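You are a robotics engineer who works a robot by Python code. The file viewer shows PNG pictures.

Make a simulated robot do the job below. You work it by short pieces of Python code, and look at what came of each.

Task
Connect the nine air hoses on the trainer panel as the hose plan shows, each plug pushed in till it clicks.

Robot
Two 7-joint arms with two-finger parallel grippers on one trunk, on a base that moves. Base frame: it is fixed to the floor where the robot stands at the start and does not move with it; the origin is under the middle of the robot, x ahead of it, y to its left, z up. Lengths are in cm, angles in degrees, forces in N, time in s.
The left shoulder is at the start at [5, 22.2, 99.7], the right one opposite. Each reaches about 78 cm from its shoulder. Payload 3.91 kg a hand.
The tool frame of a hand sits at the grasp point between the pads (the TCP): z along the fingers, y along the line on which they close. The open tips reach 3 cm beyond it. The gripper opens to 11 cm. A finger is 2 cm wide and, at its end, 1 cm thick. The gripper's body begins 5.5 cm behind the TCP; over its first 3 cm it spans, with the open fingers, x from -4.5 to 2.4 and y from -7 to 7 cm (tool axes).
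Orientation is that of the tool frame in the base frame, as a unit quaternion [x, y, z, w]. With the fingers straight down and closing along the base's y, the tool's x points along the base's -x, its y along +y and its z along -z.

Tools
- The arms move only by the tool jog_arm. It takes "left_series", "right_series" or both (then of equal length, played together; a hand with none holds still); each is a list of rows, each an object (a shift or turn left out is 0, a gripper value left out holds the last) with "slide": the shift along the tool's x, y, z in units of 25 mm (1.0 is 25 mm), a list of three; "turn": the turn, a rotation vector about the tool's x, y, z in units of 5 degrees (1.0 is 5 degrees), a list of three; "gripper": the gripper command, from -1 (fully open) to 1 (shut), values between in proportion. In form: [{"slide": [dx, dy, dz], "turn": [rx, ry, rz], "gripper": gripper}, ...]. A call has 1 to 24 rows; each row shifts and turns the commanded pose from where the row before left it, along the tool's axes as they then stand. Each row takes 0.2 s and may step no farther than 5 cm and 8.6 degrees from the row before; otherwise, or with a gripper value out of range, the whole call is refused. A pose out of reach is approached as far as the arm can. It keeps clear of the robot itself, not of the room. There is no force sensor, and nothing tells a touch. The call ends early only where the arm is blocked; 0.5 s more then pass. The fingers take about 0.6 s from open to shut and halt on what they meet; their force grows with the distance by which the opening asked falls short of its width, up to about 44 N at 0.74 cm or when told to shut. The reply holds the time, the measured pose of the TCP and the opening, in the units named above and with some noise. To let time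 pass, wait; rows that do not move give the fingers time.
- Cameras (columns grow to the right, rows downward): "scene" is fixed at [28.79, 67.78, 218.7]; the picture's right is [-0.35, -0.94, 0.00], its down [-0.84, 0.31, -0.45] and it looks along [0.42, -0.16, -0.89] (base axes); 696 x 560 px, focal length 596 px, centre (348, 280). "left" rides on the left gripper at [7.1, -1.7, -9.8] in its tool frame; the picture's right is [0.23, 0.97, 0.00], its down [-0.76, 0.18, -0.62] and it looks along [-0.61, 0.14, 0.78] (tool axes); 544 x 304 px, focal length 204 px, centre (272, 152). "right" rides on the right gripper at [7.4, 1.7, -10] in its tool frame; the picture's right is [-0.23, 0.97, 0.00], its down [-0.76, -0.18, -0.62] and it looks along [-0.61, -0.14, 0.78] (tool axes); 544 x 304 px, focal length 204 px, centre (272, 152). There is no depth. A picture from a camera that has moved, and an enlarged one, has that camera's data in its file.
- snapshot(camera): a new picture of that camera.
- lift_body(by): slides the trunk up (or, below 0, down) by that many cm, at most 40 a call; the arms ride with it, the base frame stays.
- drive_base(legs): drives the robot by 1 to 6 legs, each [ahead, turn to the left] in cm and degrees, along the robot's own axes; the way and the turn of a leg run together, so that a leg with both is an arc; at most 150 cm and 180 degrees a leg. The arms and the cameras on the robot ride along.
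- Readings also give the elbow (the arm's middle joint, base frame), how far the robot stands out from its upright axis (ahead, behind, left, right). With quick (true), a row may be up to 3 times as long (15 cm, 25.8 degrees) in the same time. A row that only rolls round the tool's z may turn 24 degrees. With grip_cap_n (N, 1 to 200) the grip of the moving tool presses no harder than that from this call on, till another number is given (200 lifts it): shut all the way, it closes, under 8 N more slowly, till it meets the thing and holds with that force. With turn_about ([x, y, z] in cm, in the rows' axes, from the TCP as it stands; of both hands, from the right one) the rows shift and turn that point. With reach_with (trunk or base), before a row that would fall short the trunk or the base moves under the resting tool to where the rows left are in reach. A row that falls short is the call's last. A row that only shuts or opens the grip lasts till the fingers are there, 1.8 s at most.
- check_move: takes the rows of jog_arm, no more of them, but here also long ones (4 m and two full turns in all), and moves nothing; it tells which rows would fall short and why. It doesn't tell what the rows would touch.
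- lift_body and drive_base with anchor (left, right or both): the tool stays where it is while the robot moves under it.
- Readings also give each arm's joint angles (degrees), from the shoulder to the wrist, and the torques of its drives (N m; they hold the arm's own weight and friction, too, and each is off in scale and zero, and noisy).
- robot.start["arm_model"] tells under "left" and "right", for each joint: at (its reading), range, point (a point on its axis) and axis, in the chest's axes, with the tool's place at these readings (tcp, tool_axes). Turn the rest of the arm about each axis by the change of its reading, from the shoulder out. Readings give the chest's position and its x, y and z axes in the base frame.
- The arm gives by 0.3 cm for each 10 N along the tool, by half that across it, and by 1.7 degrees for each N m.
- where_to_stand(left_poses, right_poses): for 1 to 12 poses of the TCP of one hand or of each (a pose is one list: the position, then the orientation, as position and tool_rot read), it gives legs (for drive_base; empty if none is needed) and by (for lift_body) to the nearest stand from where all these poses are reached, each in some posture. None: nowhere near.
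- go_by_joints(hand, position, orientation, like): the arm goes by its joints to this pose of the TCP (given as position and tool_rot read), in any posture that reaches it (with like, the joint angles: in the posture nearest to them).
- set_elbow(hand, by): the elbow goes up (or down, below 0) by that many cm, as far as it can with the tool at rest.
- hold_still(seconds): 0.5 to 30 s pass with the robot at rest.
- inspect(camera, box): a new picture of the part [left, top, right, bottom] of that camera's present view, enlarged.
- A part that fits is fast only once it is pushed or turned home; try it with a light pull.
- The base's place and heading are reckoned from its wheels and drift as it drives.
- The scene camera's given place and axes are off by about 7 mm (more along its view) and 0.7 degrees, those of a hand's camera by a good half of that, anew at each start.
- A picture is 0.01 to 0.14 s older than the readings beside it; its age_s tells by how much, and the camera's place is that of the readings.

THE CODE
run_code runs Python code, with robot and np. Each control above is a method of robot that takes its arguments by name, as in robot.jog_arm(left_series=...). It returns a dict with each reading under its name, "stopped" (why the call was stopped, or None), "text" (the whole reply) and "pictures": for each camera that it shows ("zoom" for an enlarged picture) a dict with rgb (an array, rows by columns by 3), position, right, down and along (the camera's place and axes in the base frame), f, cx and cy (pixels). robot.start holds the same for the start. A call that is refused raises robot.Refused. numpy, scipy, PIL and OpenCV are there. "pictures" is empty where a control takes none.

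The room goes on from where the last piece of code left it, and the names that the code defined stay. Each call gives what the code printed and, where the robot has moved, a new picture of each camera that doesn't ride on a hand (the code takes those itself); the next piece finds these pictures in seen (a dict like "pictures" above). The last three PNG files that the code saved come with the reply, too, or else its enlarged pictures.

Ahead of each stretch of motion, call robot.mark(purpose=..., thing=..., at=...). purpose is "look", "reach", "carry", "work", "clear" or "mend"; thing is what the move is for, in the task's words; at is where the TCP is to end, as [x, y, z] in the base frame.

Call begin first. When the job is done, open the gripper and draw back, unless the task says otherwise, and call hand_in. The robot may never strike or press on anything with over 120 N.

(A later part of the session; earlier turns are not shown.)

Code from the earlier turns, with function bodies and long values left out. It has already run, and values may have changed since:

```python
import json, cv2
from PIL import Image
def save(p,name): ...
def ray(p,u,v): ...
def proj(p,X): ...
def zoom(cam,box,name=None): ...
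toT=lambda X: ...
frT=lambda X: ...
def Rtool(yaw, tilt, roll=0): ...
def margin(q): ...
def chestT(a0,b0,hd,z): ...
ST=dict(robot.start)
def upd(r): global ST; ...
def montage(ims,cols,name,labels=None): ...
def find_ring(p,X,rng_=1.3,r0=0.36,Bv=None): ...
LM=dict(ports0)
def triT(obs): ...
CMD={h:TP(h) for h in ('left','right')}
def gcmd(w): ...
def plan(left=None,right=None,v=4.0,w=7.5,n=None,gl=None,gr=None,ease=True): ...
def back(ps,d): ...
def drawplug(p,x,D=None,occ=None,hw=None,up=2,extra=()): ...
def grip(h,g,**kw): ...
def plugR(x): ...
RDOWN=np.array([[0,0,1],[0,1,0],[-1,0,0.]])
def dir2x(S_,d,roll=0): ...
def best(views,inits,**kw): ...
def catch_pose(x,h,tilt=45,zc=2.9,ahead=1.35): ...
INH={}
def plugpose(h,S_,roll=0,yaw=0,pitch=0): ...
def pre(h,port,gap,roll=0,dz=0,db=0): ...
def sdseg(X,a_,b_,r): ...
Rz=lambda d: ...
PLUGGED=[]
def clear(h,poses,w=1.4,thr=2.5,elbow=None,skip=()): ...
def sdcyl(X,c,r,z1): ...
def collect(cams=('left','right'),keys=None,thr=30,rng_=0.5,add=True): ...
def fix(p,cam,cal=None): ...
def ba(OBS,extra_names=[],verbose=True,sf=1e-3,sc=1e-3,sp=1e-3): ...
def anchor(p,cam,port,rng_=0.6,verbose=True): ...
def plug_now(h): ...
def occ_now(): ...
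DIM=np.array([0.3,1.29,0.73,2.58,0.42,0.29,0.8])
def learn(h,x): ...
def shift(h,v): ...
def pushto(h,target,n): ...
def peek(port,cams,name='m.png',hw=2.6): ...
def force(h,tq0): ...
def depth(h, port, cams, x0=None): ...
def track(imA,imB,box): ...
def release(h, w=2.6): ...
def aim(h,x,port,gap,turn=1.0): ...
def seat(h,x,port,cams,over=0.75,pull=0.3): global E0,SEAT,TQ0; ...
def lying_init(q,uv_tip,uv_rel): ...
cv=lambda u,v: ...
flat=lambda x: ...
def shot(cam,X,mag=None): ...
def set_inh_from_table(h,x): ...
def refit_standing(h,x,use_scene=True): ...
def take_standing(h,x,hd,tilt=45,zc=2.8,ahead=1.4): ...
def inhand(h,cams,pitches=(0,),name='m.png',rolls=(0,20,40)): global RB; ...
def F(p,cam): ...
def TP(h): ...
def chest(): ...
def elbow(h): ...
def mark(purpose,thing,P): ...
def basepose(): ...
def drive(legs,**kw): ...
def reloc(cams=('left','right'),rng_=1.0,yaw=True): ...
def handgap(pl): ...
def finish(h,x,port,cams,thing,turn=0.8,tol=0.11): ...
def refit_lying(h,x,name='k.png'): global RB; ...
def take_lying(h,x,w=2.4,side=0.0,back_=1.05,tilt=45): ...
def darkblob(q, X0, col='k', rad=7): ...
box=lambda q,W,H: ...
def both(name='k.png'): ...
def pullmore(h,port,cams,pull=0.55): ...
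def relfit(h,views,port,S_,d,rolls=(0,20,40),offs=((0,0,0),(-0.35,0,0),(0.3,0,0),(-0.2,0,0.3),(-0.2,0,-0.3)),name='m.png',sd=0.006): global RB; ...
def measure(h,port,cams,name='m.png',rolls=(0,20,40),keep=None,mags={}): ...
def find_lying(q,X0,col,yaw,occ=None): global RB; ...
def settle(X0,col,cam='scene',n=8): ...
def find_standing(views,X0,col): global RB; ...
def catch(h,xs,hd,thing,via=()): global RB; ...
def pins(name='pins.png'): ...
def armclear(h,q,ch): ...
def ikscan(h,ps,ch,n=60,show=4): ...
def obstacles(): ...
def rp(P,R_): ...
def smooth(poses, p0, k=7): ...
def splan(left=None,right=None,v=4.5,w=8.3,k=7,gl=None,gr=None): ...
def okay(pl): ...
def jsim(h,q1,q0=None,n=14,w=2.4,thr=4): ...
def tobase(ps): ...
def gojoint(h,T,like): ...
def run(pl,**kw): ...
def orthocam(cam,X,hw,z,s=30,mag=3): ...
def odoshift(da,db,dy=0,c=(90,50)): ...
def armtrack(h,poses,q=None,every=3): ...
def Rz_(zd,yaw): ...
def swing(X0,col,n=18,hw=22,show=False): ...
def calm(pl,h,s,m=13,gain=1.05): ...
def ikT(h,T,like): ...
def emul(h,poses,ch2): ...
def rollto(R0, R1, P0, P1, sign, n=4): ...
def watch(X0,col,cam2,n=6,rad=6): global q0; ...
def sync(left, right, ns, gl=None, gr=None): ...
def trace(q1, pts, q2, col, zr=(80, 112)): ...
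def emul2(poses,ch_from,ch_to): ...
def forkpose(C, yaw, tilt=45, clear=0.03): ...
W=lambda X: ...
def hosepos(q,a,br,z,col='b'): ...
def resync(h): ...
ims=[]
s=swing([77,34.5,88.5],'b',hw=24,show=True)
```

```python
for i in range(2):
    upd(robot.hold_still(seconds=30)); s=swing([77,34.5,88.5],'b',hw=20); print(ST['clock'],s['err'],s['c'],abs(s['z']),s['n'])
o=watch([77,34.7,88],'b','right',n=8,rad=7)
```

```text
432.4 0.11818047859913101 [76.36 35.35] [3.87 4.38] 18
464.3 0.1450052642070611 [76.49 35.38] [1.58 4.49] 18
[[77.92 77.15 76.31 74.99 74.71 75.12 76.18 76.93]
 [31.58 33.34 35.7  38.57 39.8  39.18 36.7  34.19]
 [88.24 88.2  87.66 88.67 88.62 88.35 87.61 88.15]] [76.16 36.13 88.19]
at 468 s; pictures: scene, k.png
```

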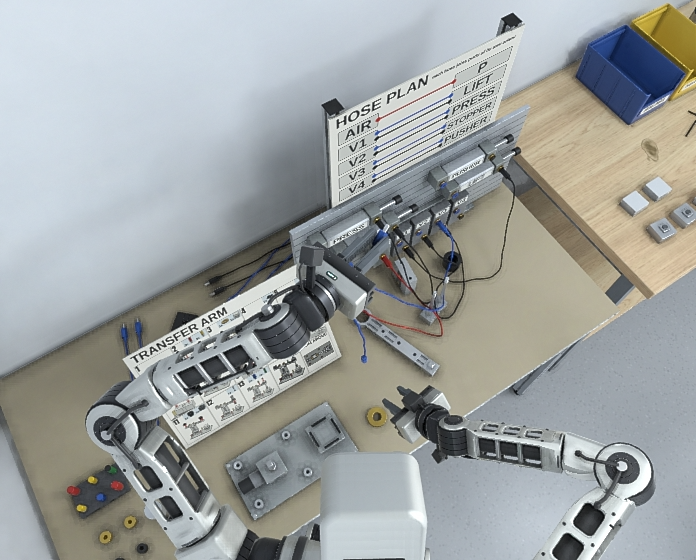

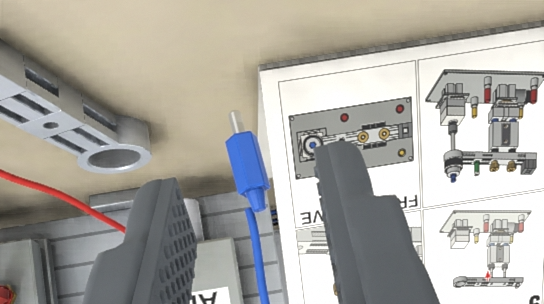

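```python
s=swing([76.5,35.3,88.1],'b',hw=16); z=s['z']; ph=np.exp(-1j*np.angle(z[1])); v=(z*ph); print(s['c'],v)
HD=float(np.degrees(np.arctan2(-v[0].real,v[1].real))); print(HD); HD=float(np.clip(HD,0,28))
RB=RDOWN; xs=dir2x(np.array([s['c'][0],s['c'][1],86.8]),np.array([0,0,-1.]),0); Gc=catch_pose(xs,HD,45,2.4,1.5)
pl=plan(right=[back(Gc,8),Gc],v=2.0,gr=-1.0); ok=okay(pl); print(Gc[0],ok); clear('right',pl['right'][0],11,3)
if ok:
    mark('reach','second plug of the blue air hose',Gc[0]); r=run(pl)
    ws=np.r_[np.linspace(10,4,9),np.linspace(3.6,2.2,6)]; r=upd(robot.jog_arm(right_series=[{'gripper':gcmd(w)} for w in ws])); print(ST['right_opening'])
    ims=[]
    for i in range(4):
        ims.append(cv2.resize(zoom('scene',[310,335,426,428])['rgb'],(464,373))); ims.append(cv2.resize(zoom('right',[200,60,350,180])['rgb'],(464,373)))
    montage(ims[0::2]+ims[1::2],4,'k.png')
```

```text
[76.46 35.45] [-1.79+0.26j  4.49+0.j  ]
21.79680451686095
[74.89 34.82 90.  ] True
right clear: {'finger-plate': (2.03, 7)}
right err [ 0.1  -0.21 -0.2 ] [ 0.09 -0.01 -0.12] open 11.0 q [ 108.    4. -138.   90. -113.    2. -131.] elb [ 43.  22. 122.]
2.19
at 479 s; pictures: scene, k.png
```

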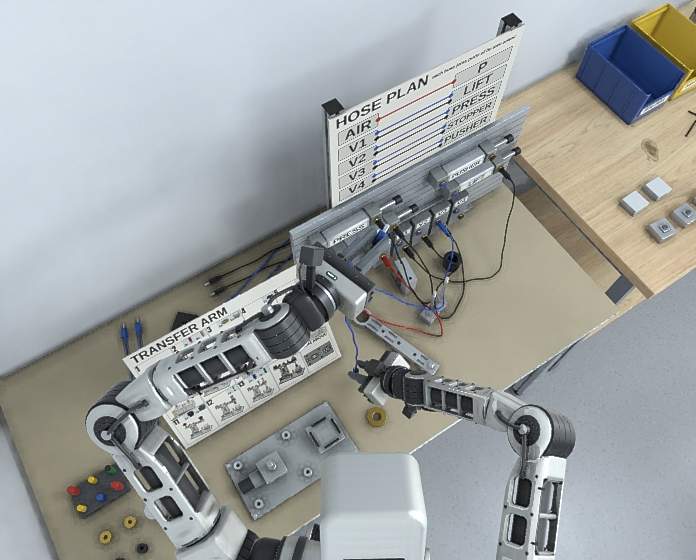

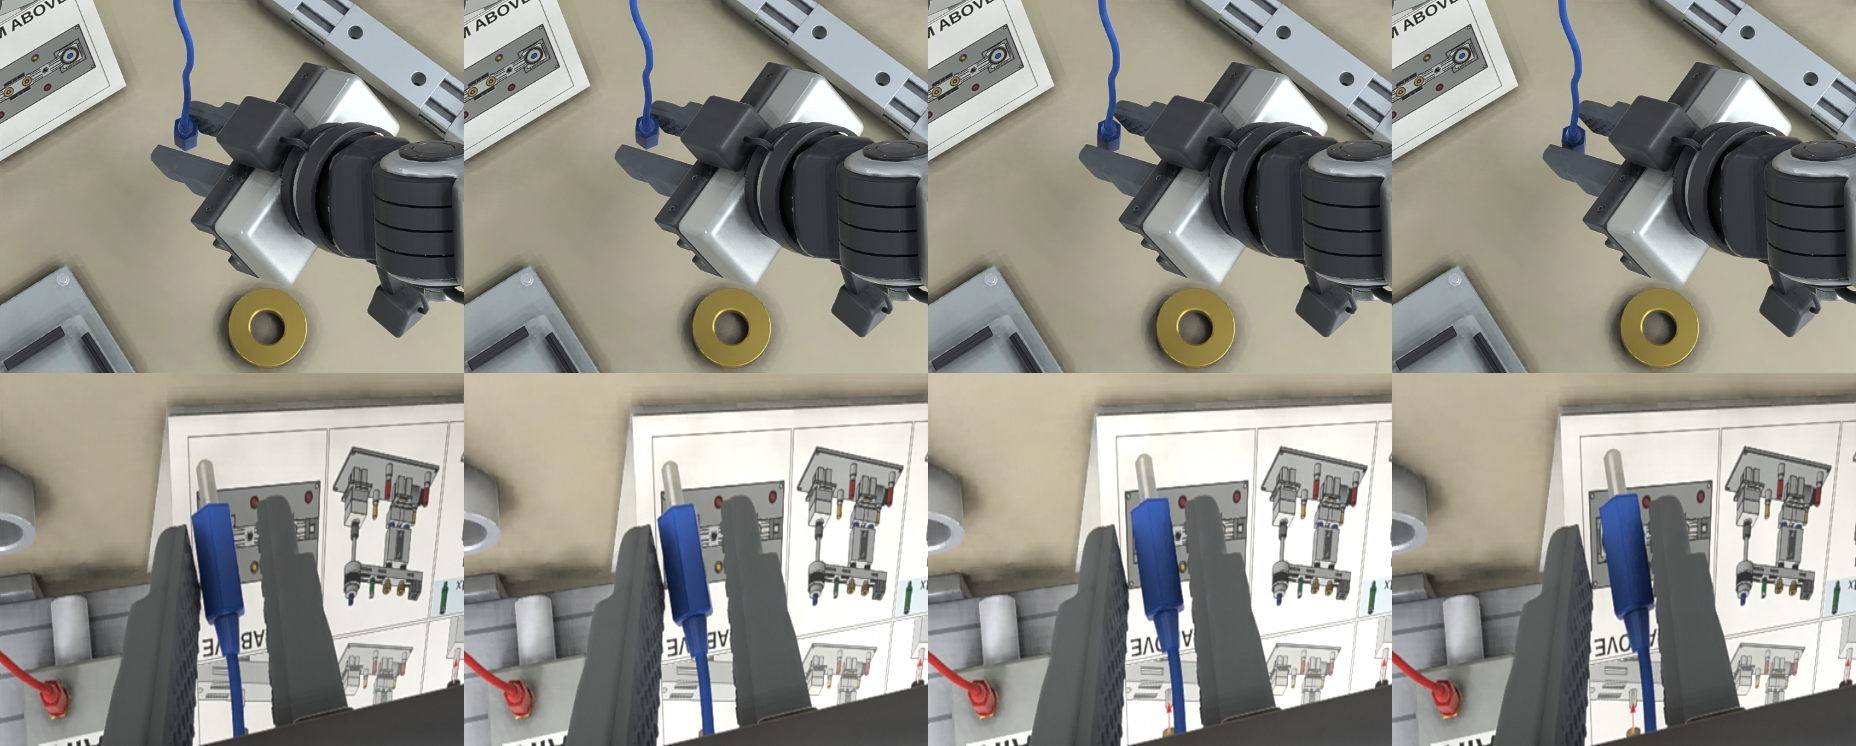

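```python
RB=RDOWN; occ=occ_now(); q0=203.8; qr=shot('right',xs[:3]+[0,0,0.8]); br=box(qr,544,304); qs=shot('scene',xs[:3]+[0,0,0.8]); q0=596; bs=box(qs,696,560)
raw=[(zoom('right',br),zoom('scene',bs)) for i in range(5)]; X=[]; P,R_=TP('right')
for a_,b_ in raw:
    V=[(F(a_,'right'),occ),(F(b_,'scene'),occ)]
    x=best(V,[xs+[dx,0,dz,0,0,15] for dx,dz in ((0,0),(0.5,0.3),(-0.4,-0.2),(0,0.6))],rs=(14,10,6,4,3,2)); X.append(x); print('  in tool',R_.T@(x[:3]-P),R_.T@plugR(x)[:,0])
montage([drawplug(v[0],x,None,occ) for v in V],2,'k.png')
```

```text
best [76.05 35.44 86.86  3.98 -8.48  2.03] d [-0.15  0.07 -0.99] scores [np.float64(26.2), np.float64(22.6), np.float64(21.5), np.float64(18.7)]
  in tool [1.12 0.34 3.01] [0.78 0.11 0.62]
best [76.05 35.45 86.87  4.06 -8.53  2.02] d [-0.15  0.07 -0.99] scores [np.float64(26.4), np.float64(24.6), np.float64(22.2), np.float64(21.3)]
  in tool [1.12 0.34 3.  ] [0.78 0.12 0.62]
best [76.03 35.45 86.88  4.05 -8.93  3.45] d [-0.16  0.07 -0.99] scores [np.float64(26.6), np.float64(24.5), np.float64(22.2), np.float64(20.8)]
  in tool [1.13 0.35 2.98] [0.78 0.12 0.61]
best [76.03 35.45 86.88  4.02 -9.02  3.27] d [-0.16  0.07 -0.99] scores [np.float64(26.5), np.float64(24.0), np.float64(22.7), np.float64(21.2)]
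  in tool [1.13 0.35 2.98] [0.78 0.12 0.61]
best [76.05 35.45 86.87  4.06 -8.55  1.99] d [-0.15  0.07 -0.99] scores [np.float64(26.0), np.float64(22.8), np.float64(22.5), np.float64(21.3)]
  in tool [1.12 0.34 3.  ] [0.78 0.12 0.62]
at 479 s; pictures: k.png
```

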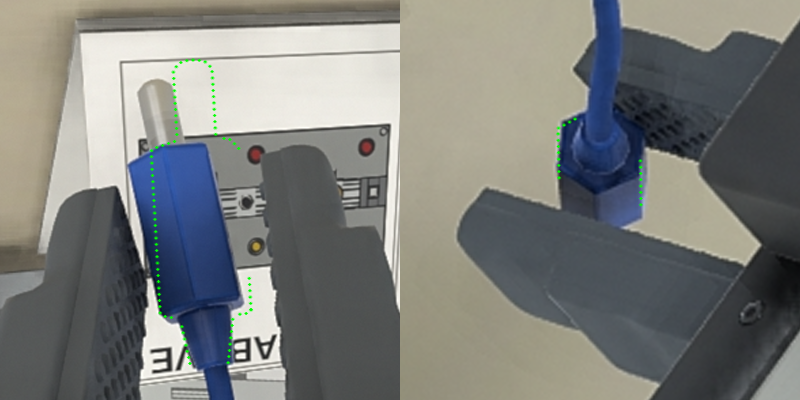

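```python
qr=V[0][0]; qs=V[1][0]; u=darkblob(qr,xs[:3]+[0,0,1.3],'b',4); v=darkblob(qs,xs[:3]+[0,0,1.3],'b',4); print(u,v); C=triT([(qr,*u),(qs,*v)]); print(C)
ini=[]
for dd in ((0,0),(.12,0),(-.12,0),(0,.08),(0,-.08)):
    d=np.array([dd[0],dd[1],-1.]); d/=np.linalg.norm(d); ini+=[dir2x(C[0]+d*1.3,d,r_) for r_ in (0,30)]
x=best([(qr,None)],ini,rs=(14,10,6,4,3,2)); print('  in tool',R_.T@(x[:3]-P),R_.T@plugR(x)[:,0])
montage([drawplug(qr,x,None,None),drawplug(qs,x,None,None)],2,'k.png')
```

```text
[263.31 169.26] [358.25 265.75]
(array([76.89, 35.08, 87.85]), [array([-7.2,  3.4]), array([-2.7,  3.7])])
best [76.77 35.16 86.65  0.05  9.62 10.91] d [ 0.17  0.   -0.99] scores [np.float64(33.5), np.float64(33.1), np.float64(30.0), np.float64(28.1), np.float64(27.9), np.float64(27.8), np.float64(26.2), np.float64(24.5), np.float64(23.1), np.float64(22.6)]
  in tool [ 0.87 -0.19  3.56] [ 0.59 -0.06  0.81]
at 479 s; pictures: k.png
```

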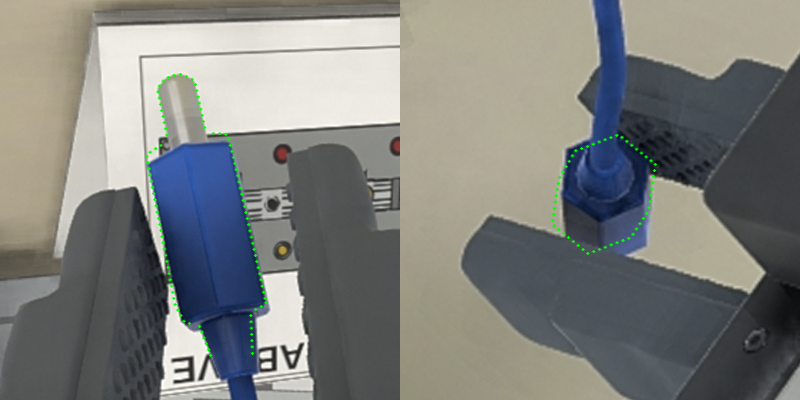

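```python
grip('right',1.0); INH['right']=(np.array([0.95,0,3.7]),np.array([.7071,0,.7071]))
occ=occ_now(); S_,d=plug_now('right'); montage([cv2.resize(shot('right',S_-d*.8)['rgb'],(716,400))[:,108:608],cv2.resize(shot('scene',S_-d*.8)['rgb'][140:420,173:523],(500,400))],2,'k.png')
WS=chestT(34.4,8,-24,chest()[0][2])
RB=np.eye(3)
for st in ((34.4,3,-24),(34.4,10,-20),(34.4,14,-20)):
    print(st); o=ikscan('left',pre('left','PRESSb',1.2),chestT(*st,115),n=50,show=0); o=[t for t in o if t[0][1]>90 and t[0][5]<0]; o.sort(key=lambda t:-margin(t[0]))
    for t in o[:2]: print('  L',np.round(t[0]),'m',round(margin(t[0])),t[1:])
    o=ikscan('right',pre('right','V2b',0,20),chestT(*st,115),n=40,show=2)
```

```text
right opening 1.18
(34.4, 3, -24)
  L [ 141.  100. -118.  120.   63.  -80. -136.] m 24 (17.8, 'plate', array([ 59.,  49., 112.]))
  L [ 113.   99.  -94.  120.   65.  -76. -134.] m 24 (19.6, 'panel', array([ 58.,  49., 114.]))
   [  71.  -14.  -83.   58. -140.   48.   66.] m 9 (8.5, 'pin2', array([ 58., -22., 106.]))
   [  69.  -14.  -81.   58.   38.  -49. -116.] m 9 (8.6, 'pin2', array([ 58., -22., 105.]))
(34.4, 10, -20)
  L [ -50.  100.   63.  121.   63.  -75. -117.] m 16 (19.6, 'panel', array([ 62.,  54., 119.]))
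  L [ -64.   99.   79.  121.   62.  -77. -119.] m 2 (19.6, 'panel', array([ 62.,  54., 118.]))
   [  78.    4.  -94.   71.   47.  -43. -107.] m 27 (8.6, 'pin2', array([ 59., -23., 109.]))
   [  73.    4.  -86.   71.   44.  -47. -112.] m 27 (8.6, 'pin2', array([ 58., -22., 106.]))
(34.4, 14, -20)
  L [ -43.  110.   53.  120.   64.  -72. -108.] m 23 (19.6, 'panel', array([ 64.,  56., 123.]))
  L [ -66.  106.   80.  120.   61.  -80. -112.] m 0 (19.6, 'panel', array([ 65.,  56., 119.]))
   [  77.   10.  -91.   74.   49.  -42. -112.] m 33 (8.6, 'pin2', array([ 58., -21., 108.]))
   [  80.    9.  -96.   74.   51.  -39. -109.] m 32 (8.6, 'pin2', array([ 58., -21., 110.]))
at 480 s; pictures: scene, k.png
```

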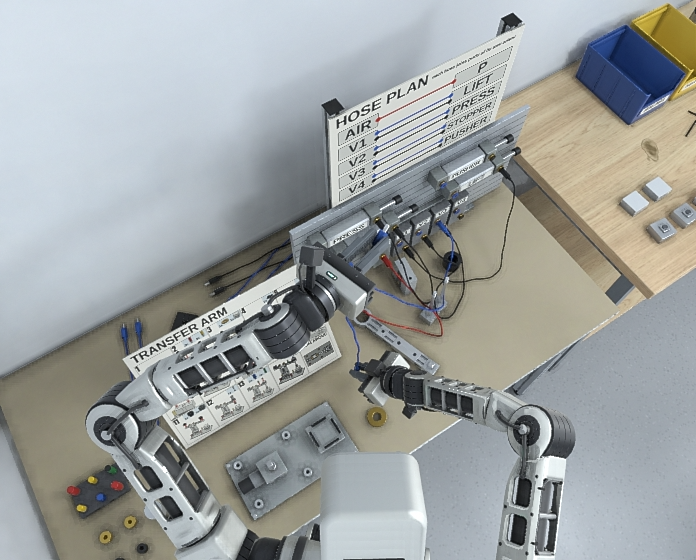

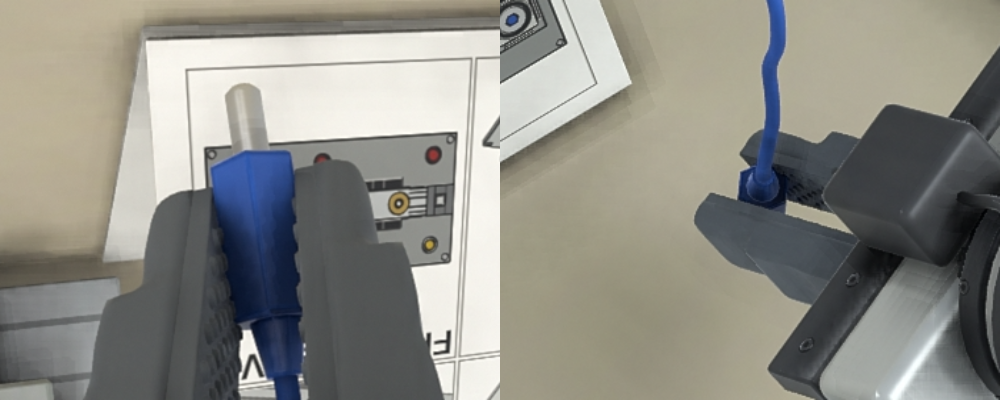

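```python
def tocarry(SL,SR,WS,nl=5):
    CL,CR=emul('left',[SL,SR],WS); R0=CMD['right'][1]; P0=CMD['right'][0]; ro=rollto(R0,Rtool(0,45,-5),P0,P0,+1,n=4); dz=P0[2]-85
    wr=[(P0+[-0.5,0,5],R0),[(np.array([70,33.5,101.+dz]),ro[0][1]),(np.array([68,34,109.+dz/2]),ro[1][1])],[(np.array([67,35,114.]),ro[2][1]),(np.array([67,36,118.]),ro[3][1])],CR]
    wl=[shift('left',[1.5,0,0]),(np.array([85,34,134.]),Rtool(-58,72)),(np.array([86,43,129.]),Rtool(-40,62)),CL]
    print(CL[0],CR[0]); return sync(wl,wr,[2,12,12,nl])
WS=chestT(34.4,12,-20,chest()[0][2]); SL=plugpose('left',[83,28,121]); SR=plugpose('right',[81,5,120],15)
pl=tocarry(SL,SR,WS); ok=okay(pl); print(ok); armtrack('left',pl['left'][0],every=6); armtrack('right',pl['right'][0],every=6); handgap(pl)
```

```text
[ 82.12  58.24 123.23] [ 70.42  37.75 121.88]
rows 32 max [(np.float64(3.4), np.float64(4.6)), (np.float64(2.5), np.float64(8.0))]
True
   0 [ -32.  139.   72.   95.   87.  -36. -134.] 0.0 (22.2, 'plate', array([ 75.,  78., 135.]))
   6 [ -22.  144.   52.   95.   93.  -29. -131.] 0.0 (22.2, 'plate', array([ 72.,  79., 137.]))
   12 [ -22.  146.   47.   96.   88.  -32. -124.] 0.0 (22.2, 'plate', array([ 72.,  78., 138.]))
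   18 [ -18.  145.   43.  102.   86.  -40. -116.] 0.0 (22.2, 'plate', array([ 71.,  80., 138.]))
   24 [ -14.  142.   40.  108.   86.  -49. -111.] 0.0 (22.2, 'plate', array([ 71.,  82., 138.]))
   30 [   6.  127.   31.  126.   99.  -74. -110.] 0.0 (13.0, 'wall2', array([ 69.,  92., 134.]))
   31 [   9.  126.   30.  127.  100.  -77. -110.] 0.0 (12.0, 'wall2', array([ 69.,  92., 133.]))
   0 [ 111.    3. -139.   92. -110.    1. -131.] 0.0 (16.7, 'plate', array([ 42.,  23., 124.]))
   6 [ 140.    1. -147.  106. -119.   -8.  -69.] 0.2 (26.9, 'plate', array([ 37.,  29., 136.]))
   12 [ 155.    2. -147.  111. -140.  -11.    7.] 1.22 (32.9, 'plate', array([ 32.,  33., 141.]))
   18 [ 164.   -1. -147.  114. -144.  -11.   66.] 1.6 (35.5, 'plate', array([ 30.,  38., 143.]))
   24 [ 170.   -4. -147.  113. -159.  -14.  135.] 1.92 (37.6, 'plate', array([ 29.,  41., 144.]))
   30 [ 170.  -16. -147.  104. -148.  -23.  172.] 10.95 (36.4, 'plate', array([ 33.,  45., 142.]))
   31 [ 170.  -17. -147.  103. -144.  -25.  172.] 12.86 (35.9, 'plate', array([ 34.,  46., 142.]))
hand gap [31.7, 29.9, 28.2, 26.6, 25.3, 23.7, 22.4, 21.3, 20.4, 19.2, 18.3, 17.5, 16.9, 16.6, 16.1, 15.6, 14.6, 13.1, 11.9, 10.9, 10.1, 9.8, 9.4, 9.5, 10.1, 11.0, 12.1, 11.4, 11.0, 11.7, 12.9, 13.3]
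at 480 s; pictures: scene
```

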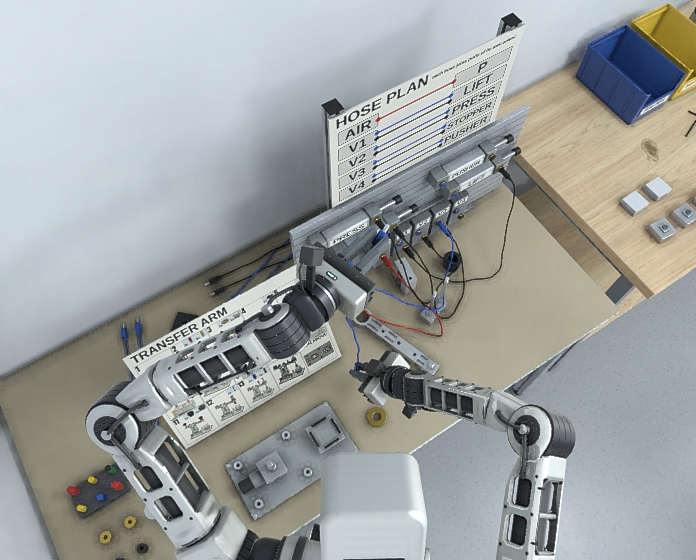

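```python
def tocarry(SL,SR,WS,nl=5,yaw0=0):
    CL,CR=emul('left',[SL,SR],WS); R0=Rz(yaw0)@CMD['right'][1]; P0=CMD['right'][0]; ro=rollto(R0,Rtool(0,45,-5),P0,P0,+1,n=4); dz=P0[2]-85
    wr=[(P0+[-1.5,0,5],R0),[(np.array([70,33.5,101.+dz]),ro[0][1]),(np.array([68,34,109.+dz/2]),ro[1][1])],[(np.array([67,35,114.]),ro[2][1]),(np.array([67,36,118.]),ro[3][1])],CR]
    wl=[shift('left',[1.5,0,0]),(np.array([85,34,134.]),Rtool(-58,72)),(np.array([86,43,129.]),Rtool(-40,62)),CL]
    print(CL[0],CR[0]); return sync(wl,wr,[3,11,12,nl])
pl=tocarry(SL,SR,WS,yaw0=-19); ok=okay(pl); print(ok); armtrack('right',pl['right'][0],every=6)
if ok:
    mark('carry','blue air hose',emul('left',[SR],WS)[0][0]); r=run(pl); both(); zoom('scene',[150,230,440,463],'a.png')
```

```text
[ 82.12  58.24 123.23] [ 70.42  37.75 121.88]
rows 32 max [(np.float64(3.4), np.float64(4.6)), (np.float64(2.1), np.float64(8.1))]
True
   0 [ 103.   11. -126.   93. -112.   14. -138.] 0.0 (16.0, 'plate', array([ 40.,  20., 120.]))
   6 [  89.   24.  -88.  110. -122.   58. -104.] 0.0 (24.3, 'plate', array([ 35.,  16., 114.]))
   12 [  96.   27.  -79.  114. -112.   68.  -57.] 0.0 (32.1, 'plate', array([ 33.,  16., 118.]))
   18 [ 101.   27.  -77.  115. -108.   72.  -10.] 0.0 (35.2, 'plate', array([ 33.,  16., 120.]))
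   24 [ 107.   24.  -76.  113. -103.   75.   36.] 0.0 (38.4, 'plate', array([ 34.,  17., 123.]))
   30 [ 116.   16.  -78.  103. -100.   76.   76.] 0.0 (41.4, 'plate', array([ 36.,  20., 128.]))
   31 [ 117.   15.  -79.  101. -100.   75.   79.] 0.0 (41.7, 'plate', array([ 36.,  21., 128.]))
left err [ 0.    0.13 -0.37] [-0.11  0.13  0.05] open 1.34 q [ -30.  111.   76.  128.   88. -100. -108.] elb [ 79.  88. 125.]
right err [-0.06 -0.08 -0.08] [ 0.1  -0.1  -0.03] open 1.18 q [ 116.   15.  -78.  102. -101.   76.   79.] elb [ 37.  21. 128.]
at 488 s; pictures: scene, k.png, a.png
```

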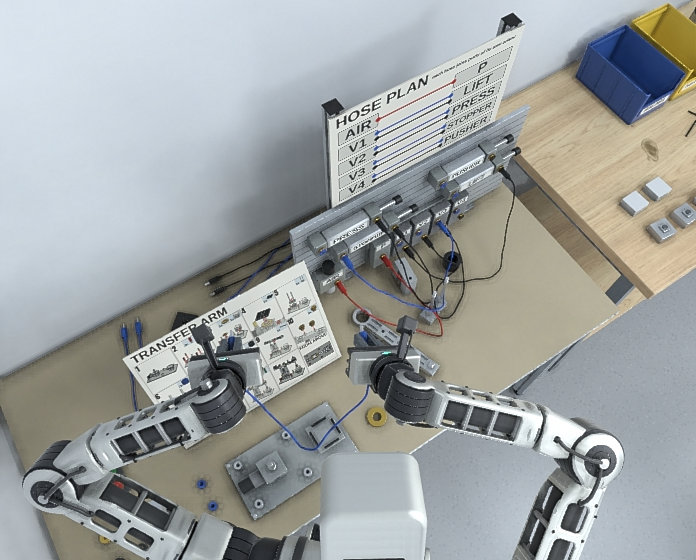

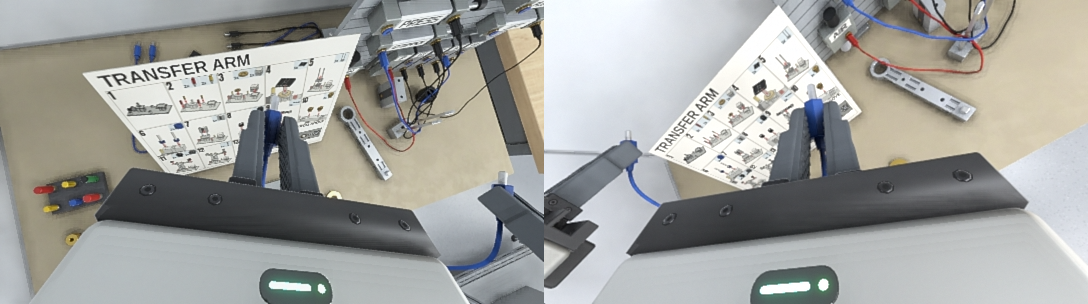

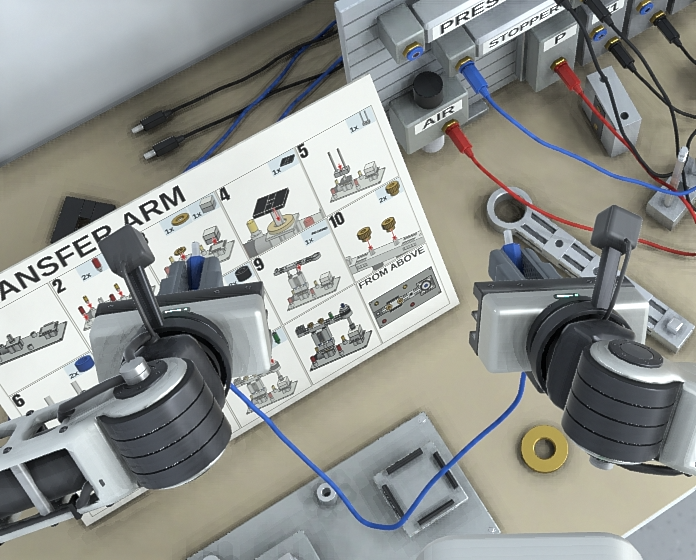

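```python
iL=inhand('left',['left','right'],name='m0.png'); iR=inhand('right',['right','left'],name='m.png',pitches=(0,6,-6),rolls=(0,30))
def goto(a1,b1,h1):
    b0,Rb=basepose(); hd=np.degrees(np.arctan2(Rb[1,0],Rb[0,0])); v=np.array([a1,b1])-b0[:2]; L=np.linalg.norm(v)
    if v[1]>0: v=-v; L=-L
    hm=np.degrees(np.arctan2(v[1],v[0])); return [[0,round(float(hm-hd),1)],[round(float(L),1),0],[0,round(float(h1-hm),1)]]
legs=goto(34.4,12,-20); print(legs,basepose()[0])
```

```text
best [ 85.06  57.06 120.65  -0.36  -4.08  59.38] d [ 0.91 -0.41  0.07] scores [np.float64(17.8), np.float64(17.5), np.float64(17.4)]
in tool [ 0.72 -0.04  3.83] [ 0.76 -0.01  0.66] tilt 40.92397061077057
best [ 73.56  36.79 120.07   0.45  -0.35  34.49] d [ 0.9  -0.43  0.  ] scores [np.float64(23.9), np.float64(23.9), np.float64(22.6), np.float64(22.6), np.float64(18.1), np.float64(17.8)]
in tool [ 1.03 -0.06  3.59] [0.71 0.01 0.7 ] tilt 44.650270114393805
[[0, -45.2], [51.1, 0], [0, 70.1]] [34.5  63.05  0.  ]
at 488 s; pictures: m0.png, m.png
```

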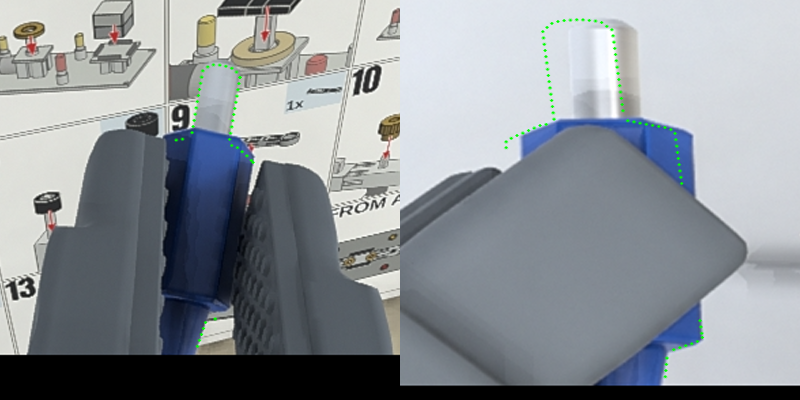

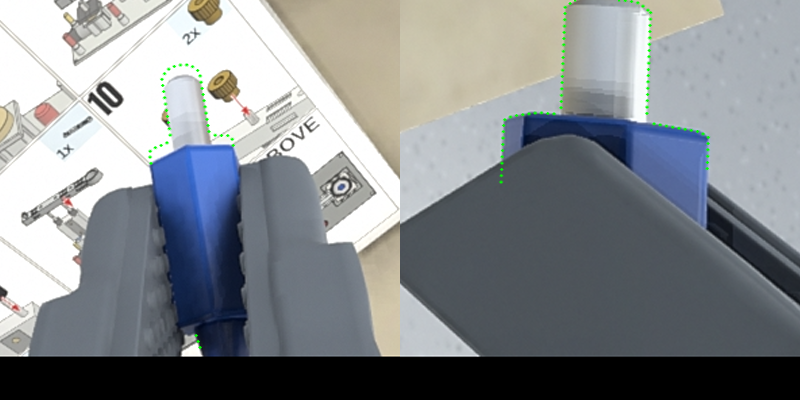

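```python
INH['right']=(np.array([0.95,0,3.6]),np.array([.7071,0,.7071]))
mark('carry','blue air hose',SL[0]); r=drive(legs); print(r['stopped']); reloc(rng_=1.6); reloc(); print(basepose()[0],TP('left')[0],TP('right')[0]); both()
RB=np.eye(3); PL=pre('left','PRESSb',1.2); PR=plugpose('right',[94,4,115],20)
pl=splan(left=[plugpose('left',[94,30,120.5]),plugpose('left',[94.3,30.7,111]),PL],right=[plugpose('right',[94,4,120.5],17),plugpose('right',[94,4,117],20),PR],v=1.9,k=5)
print(len(pl['left'][0]),okay(pl)); clear('left',pl['left'][0]); clear('right',pl['right'][0]); armtrack('left',pl['left'][0],every=5)
```

```text
base [34.81 11.87] -20.5 out [46.4, 29.3, 55.7, 33.7]
None
reloc [('l', 'PRESSb'), ('l', 'V2b'), ('l', 'PUSHb'), ('r', 'PRESSb'), ('r', 'V1b'), ('r', 'V2b'), ('r', 'V4b'), ('r', 'V4k'), ('r', 'LIFTb')] [0.34 0.78] 0.63 [-0.11  0.12  0.03  0.11 -0.11 -0.03] rms 0.45
reloc [('l', 'PRESSb'), ('l', 'V2b'), ('l', 'PUSHb'), ('l', 'PUSHk'), ('l', 'LIFTb'), ('r', 'PRESSb'), ('r', 'V1b'), ('r', 'V2b'), ('r', 'V4b'), ('r', 'V4k'), ('r', 'LIFTb')] [-0.  0.] -0.01 [-0.12  0.12  0.04  0.12 -0.12 -0.03] rms 0.42
[35.07 11.98  0.  ] [ 80.31  28.39 122.94] [ 78.48   4.68 121.68]
17 True
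left clear: {}
right clear: {}
   0 [ -14.  113.   57.  127.   91.  -92. -108.] 0.0 (26.8, 'plate', array([ 60.,  55., 128.]))
   5 [  -2.  125.   29.  116.   94.  -71. -117.] 0.0 (25.0, 'plan', array([ 57.,  53., 133.]))
   10 [  -8.  123.   23.  117.   84.  -62. -113.] 0.0 (21.7, 'plan', array([ 60.,  53., 131.]))
   15 [ -14.  122.   17.  122.   72.  -56. -104.] 0.0 (19.8, 'panel', array([ 61.,  53., 130.]))
   16 [ -14.  122.   16.  122.   71.  -55. -103.] 0.0 (19.6, 'panel', array([ 61.,  53., 130.]))
at 496 s; pictures: scene, k.png
```

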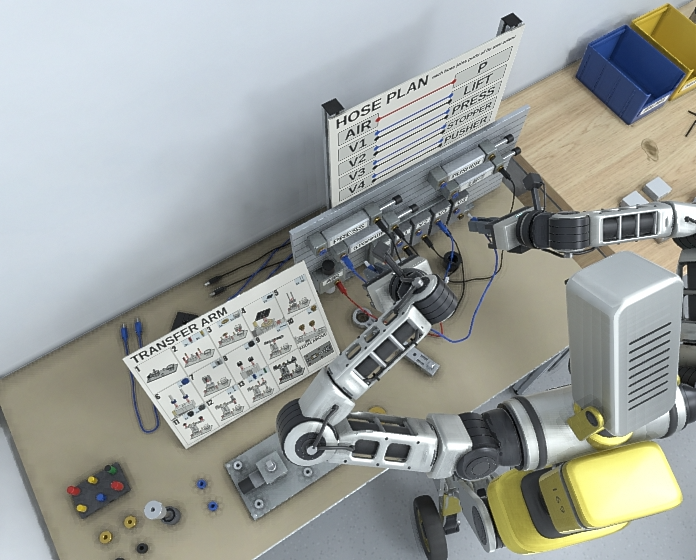

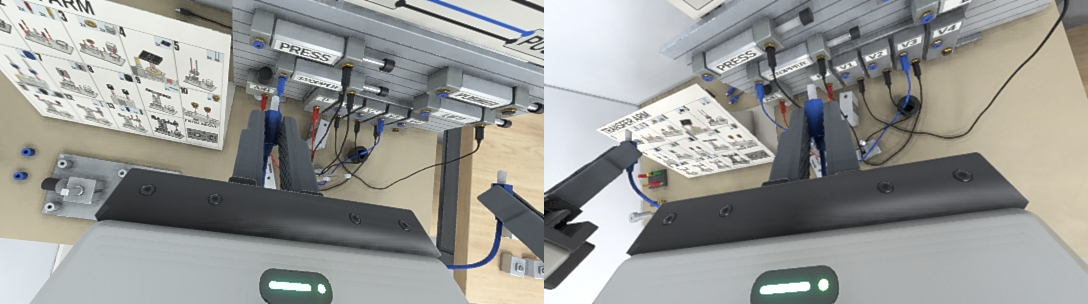

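```python
PR=plugpose('right',[94,6,115.5],20)
pl=splan(left=[plugpose('left',[94,30,120.5]),plugpose('left',[94.3,30.7,111]),PL],right=[plugpose('right',[94,5.5,120.5],17),plugpose('right',[94,6,117],20),PR],v=1.9,k=5)
mark('carry','blue air hose',PL[0]); r=run(pl)
x,views=measure('left','PRESSb',['left','right','scene']); zoom('scene',[300,170,530,355],'a.png')
```

```text
left err [-0.02  0.15 -0.09] [ 0.34 -0.13  0.29] open 1.34 q [ -47.  105.   59.  122.   63.  -75. -112.] elb [ 65.  54. 120.]
right err [0.1  0.28 0.03] [-0.06 -0.09 -0.09] open 1.18 q [ 106.    4.  -82.   75. -105.   63.   66.] elb [ 57. -22. 123.]
  left ring 61 0.376 shift [-0.1   0.12 -0.06]
  right ring 14 0.372 shift [-0.08  0.01 -0.02]
  dropped right
  scene ring 51 0.384 shift [0.01 0.01 0.  ]
best [ 94.83  30.89 107.17   0.58  -0.96   0.54] d [ 1.    0.01 -0.02] scores [np.float64(38.7), np.float64(37.3), np.float64(36.4)]
tip-port [-1.2   0.18 -0.25] in tool [0.61 0.02 3.98] [ 0.69 -0.    0.72]
at 500 s; pictures: scene, m.png, a.png
```

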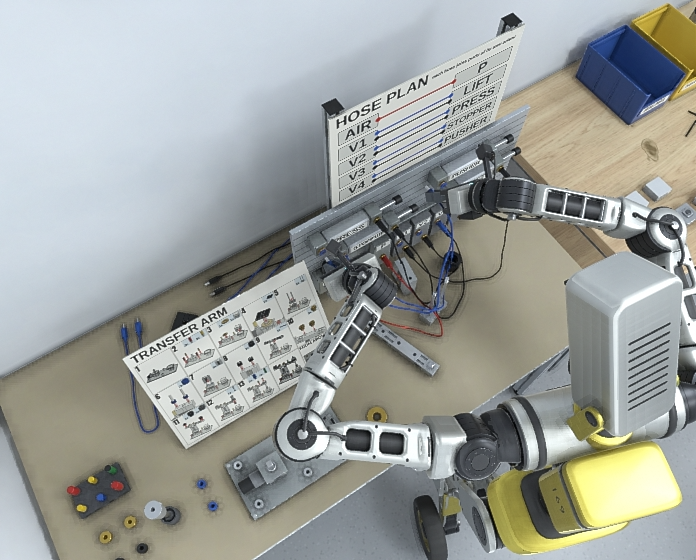

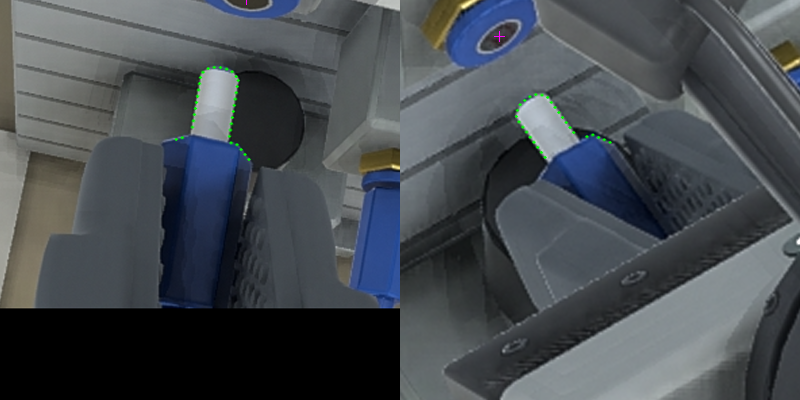

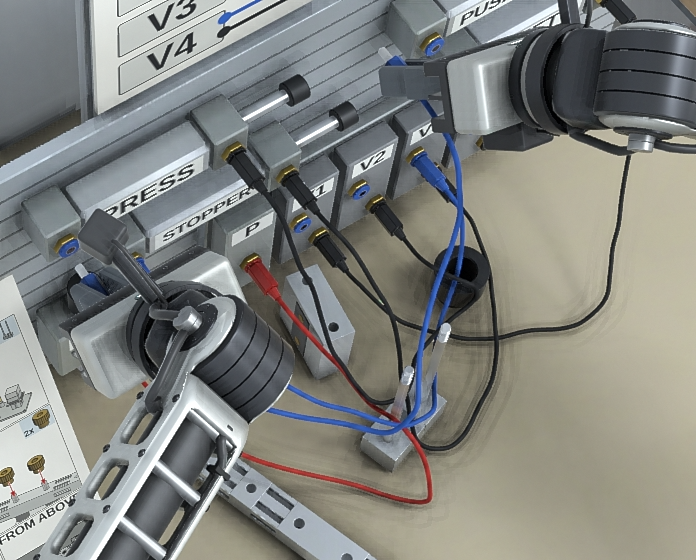

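```python
q=shot('right',LM['PRESSb']-[1.5,0,0],6); q['position']=q['position']+frT([-0.08,0.01,-0.02]); Image.fromarray(drawplug(q,x,None,occ_now(),extra=[LM['PRESSb']])).save('k.png'); save(q,'r.png')
print(proj(q,frT(LM['PRESSb'])),proj(q,frT(x[:3]+plugR(x)[:,0]*DIM[1])))
```

```text
[270.27  98.85] [278.25 142.77]
at 500 s; pictures: k.png, r.png
```

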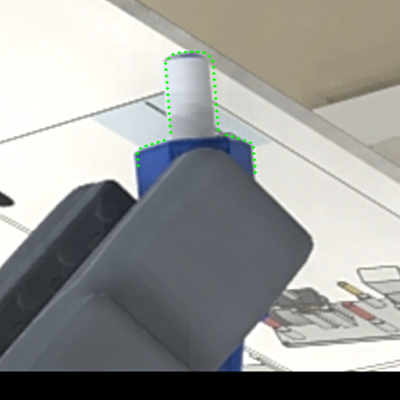

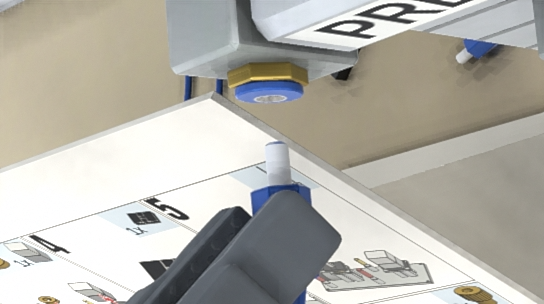

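```python
x,ok=finish('left',x,'PRESSb',['left','right','scene'],'blue hose into PRESS')
```

```text
left err [ 0.08 -0.07 -0.2 ] [0.01 0.2  0.26] open 1.34 q [ -47.  106.   59.  120.   64.  -74. -113.] elb [ 65.  54. 120.]
  left ring 49 0.38 shift [-0.05  0.24 -0.05]
  right ring 11 0.372 shift [-0.08  0.01 -0.02]
  dropped right
  scene ring 41 0.385 shift [0.   0.01 0.  ]
best [ 95.7   30.59 107.63   0.79   0.06  15.7 ] d [1.   0.01 0.  ] scores [np.float64(11.4)]
tip-port [-0.33 -0.12  0.24] in tool [ 0.83 -0.08  3.67] [ 0.7  -0.02  0.71]
look first
at 501 s; pictures: scene, m0.png
```

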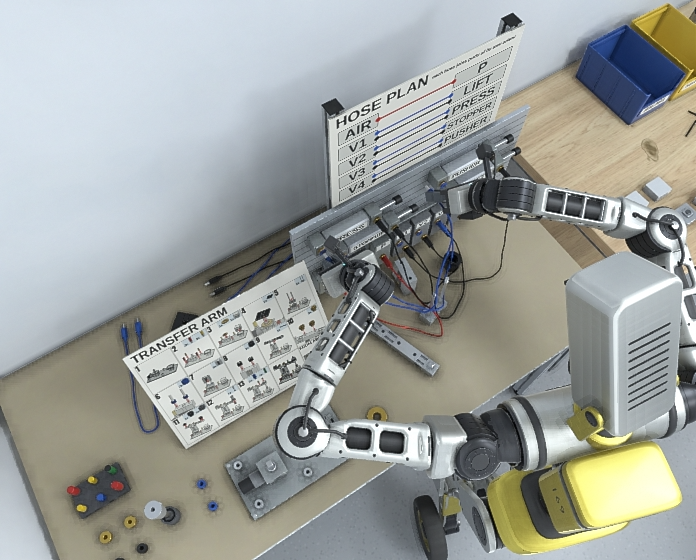

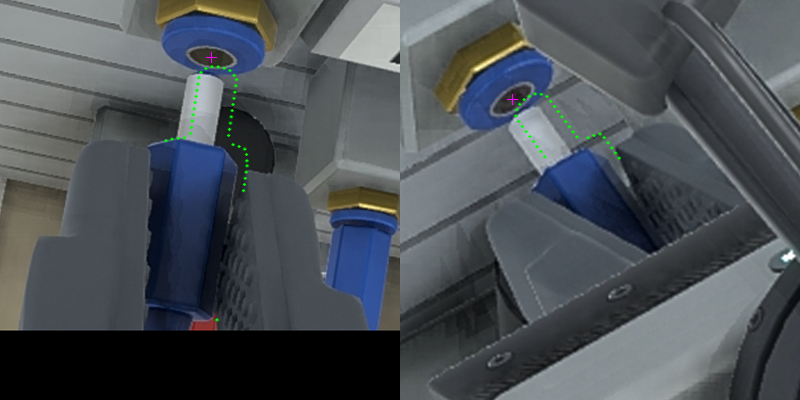

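```python
def anchor(p,cam,port,rng_=0.6,verbose=True):
    q=F(p,cam); X=frT(LM[port]); uv,s,r_,C=find_ring(q,X,rng_,0.385)
    o,d=ray(q,*uv); v=X-o; sh=v-d*(v@d)
    if verbose: print(' ',cam,'ring',round(s),round(r_,3),'shift',toT(sh))
    if s<20 and not (s>9 and abs(r_-0.38)<0.012 and np.linalg.norm(sh)<0.25): return q,False
    q['position']=q['position']+sh; return q,True
x,views=measure('left','PRESSb',['left','right','scene']); S_,d=plug_now('left')
x=relfit('left',views,'PRESSb',S_,d,offs=[(da,db,dz) for da in (0,-0.15) for db in (0,0.2,-0.2) for dz in (0,-0.2)])
```

```text
left ring 46 0.38 shift [-0.05  0.24 -0.05]
  right ring 12 0.372 shift [-0.08  0.01 -0.02]
  scene ring 41 0.385 shift [0.   0.01 0.  ]
best [ 95.57  30.69 107.56   0.94  -1.65  19.27] d [ 1.    0.02 -0.03] scores [np.float64(16.4), np.float64(15.3), np.float64(15.1)]
tip-port [-0.46 -0.01  0.13] in tool [ 0.69 -0.19  3.63] [ 0.68 -0.02  0.73]
best [ 95.63  30.77 107.46   0.09  -0.87  -5.93] d [ 1.    0.   -0.02] scores [np.float64(26.9), np.float64(25.8), np.float64(24.7)]
tip-port [-0.39  0.04  0.05] in tool [ 0.67 -0.26  3.75] [ 0.69 -0.01  0.72]
at 501 s; pictures: m.png
```

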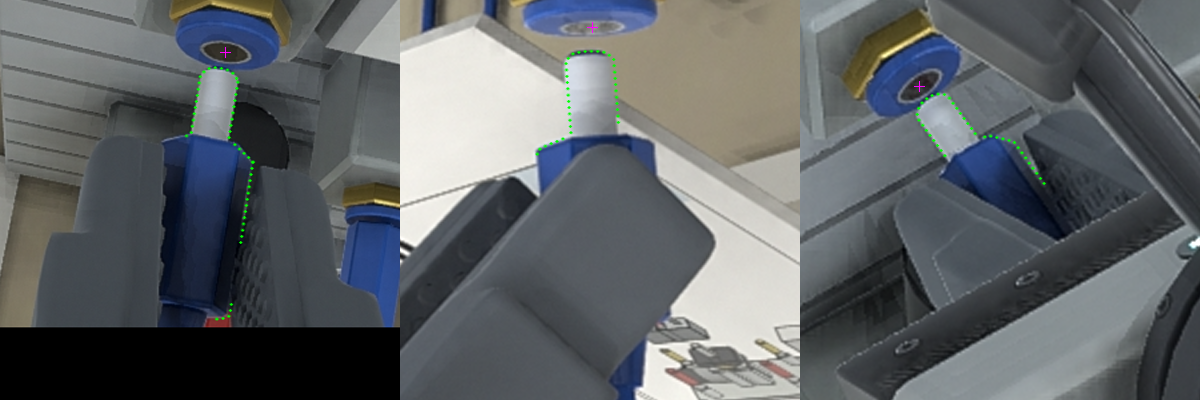

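```python
ok=seat('left',x,'PRESSb',['left','right']); print('latched',ok)
```

```text
left err [-0.69  0.05 -0.12] [0.39 0.89 0.4 ] open 1.34 q [ -48.  108.   58.  115.   65.  -71. -114.] elb [ 66.  53. 121.]
push lag [-0.76  0.11  0.08] F [15.13 -0.12  2.27]
left err [ 0.51 -0.02 -0.11] [ 0.15 -0.44  0.09] open 1.34 q [ -47.  107.   58.  117.   63.  -71. -113.] elb [ 66.  53. 121.]
pull lag [0.44 0.05 0.09] F [-9.48  2.1   2.91]
latched True
at 503 s; pictures: scene, m.png
```

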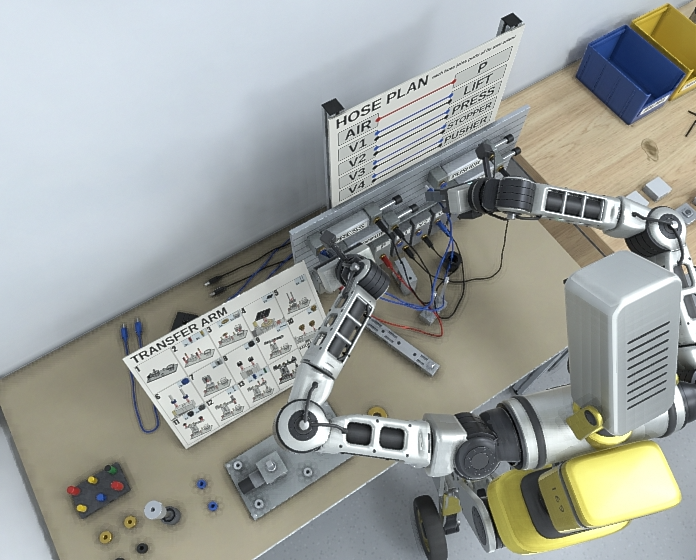

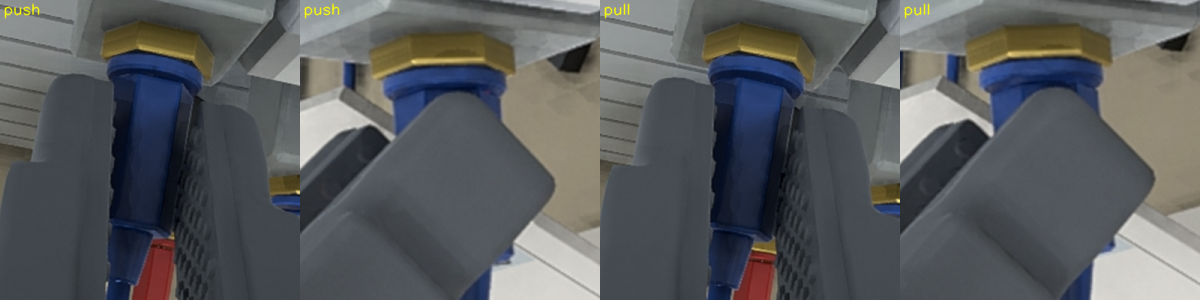

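```python
PLUGGED.append('PRESSb'); mark('clear','blue hose in PRESS',[84,37,117])
release('left',2.6)
pl=plan(left=[shift('left',[-2,0,4]),(np.array([84,37,117.]),Rtool(8,42))],v=3.2); print(okay(pl)); r=run(pl)
qs=F(zoom('scene',[340,215,485,332]),'scene'); ql=shot('left',[84,14,92],2.5); save(ql,'l.png'); save(qs,'a.png'); both()
```

```text
left err [-0.08  0.12  0.01] [0.4  0.01 0.19] open 2.64 q [ -47.  108.   58.  116.   64.  -72. -114.] elb [ 66.  53. 121.]
True
left err [-0.1   0.14 -0.1 ] [ 0.2   0.03 -0.22] open 2.64 q [ -27.   95.   64.  128.   76.  -99. -118.] elb [ 61.  57. 118.]
at 506 s; pictures: scene, l.png, a.png, k.png
```

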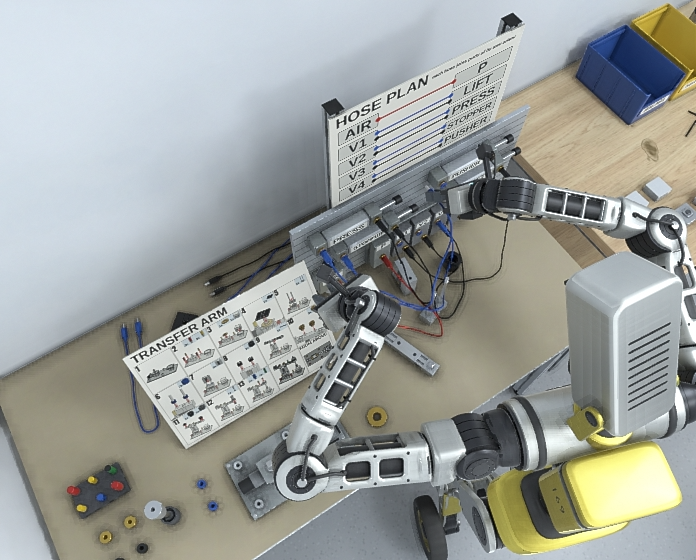

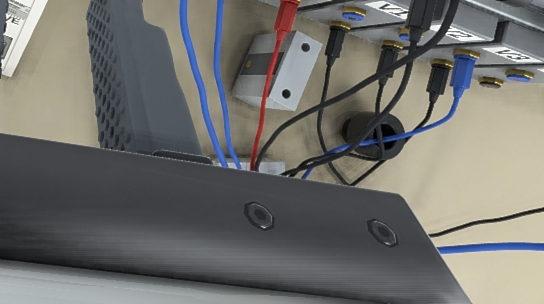

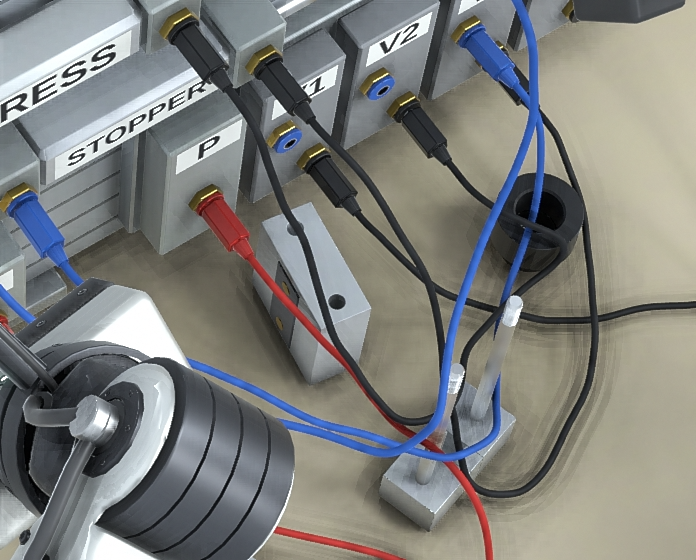

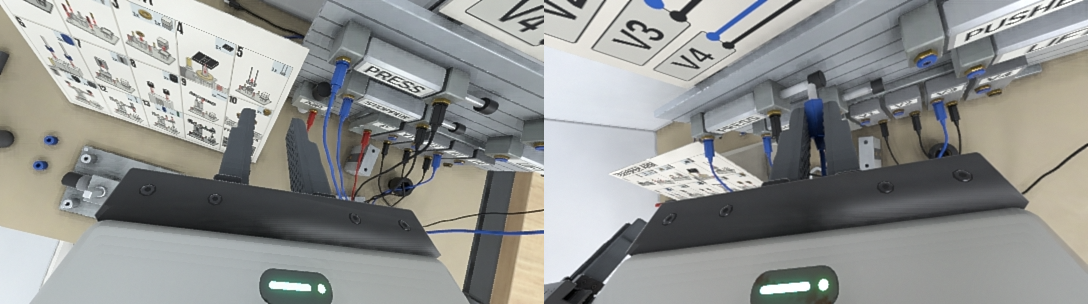

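```python
for ro in (10,18):
    PRr=pre('right','V2b',1.2,ro); ws=[plugpose('right',[94.3,3.2,104],ro+2),plugpose('right',[94.6,2.8,94],ro),PRr]
    pl=plan(right=ws,v=2.3); print(ro,okay(pl),len(pl['right'][0])); clear('right',pl['right'][0]+[pre('right','V2b',-1.29,ro)],1.4,3.5)
```

```text
10 True 13
right clear: {'body-pin2': (2.25, 12), 'finger-ports': (0.23, 13), 'finger-plugV2k': (2.58, 13), 'finger-panel': (1.23, 13), 'finger-plugV1k': (3.42, 13), 'finger-plugV3b': (2.77, 13), 'cam-ports': (3.4, 13)}
18 True 13
right clear: {'finger-ports': (0.23, 13), 'body-pin2': (2.78, 12), 'finger-plugV3b': (2.47, 13), 'finger-plugV2k': (2.46, 13), 'finger-panel': (1.23, 13)}
at 506 s; pictures: scene
```

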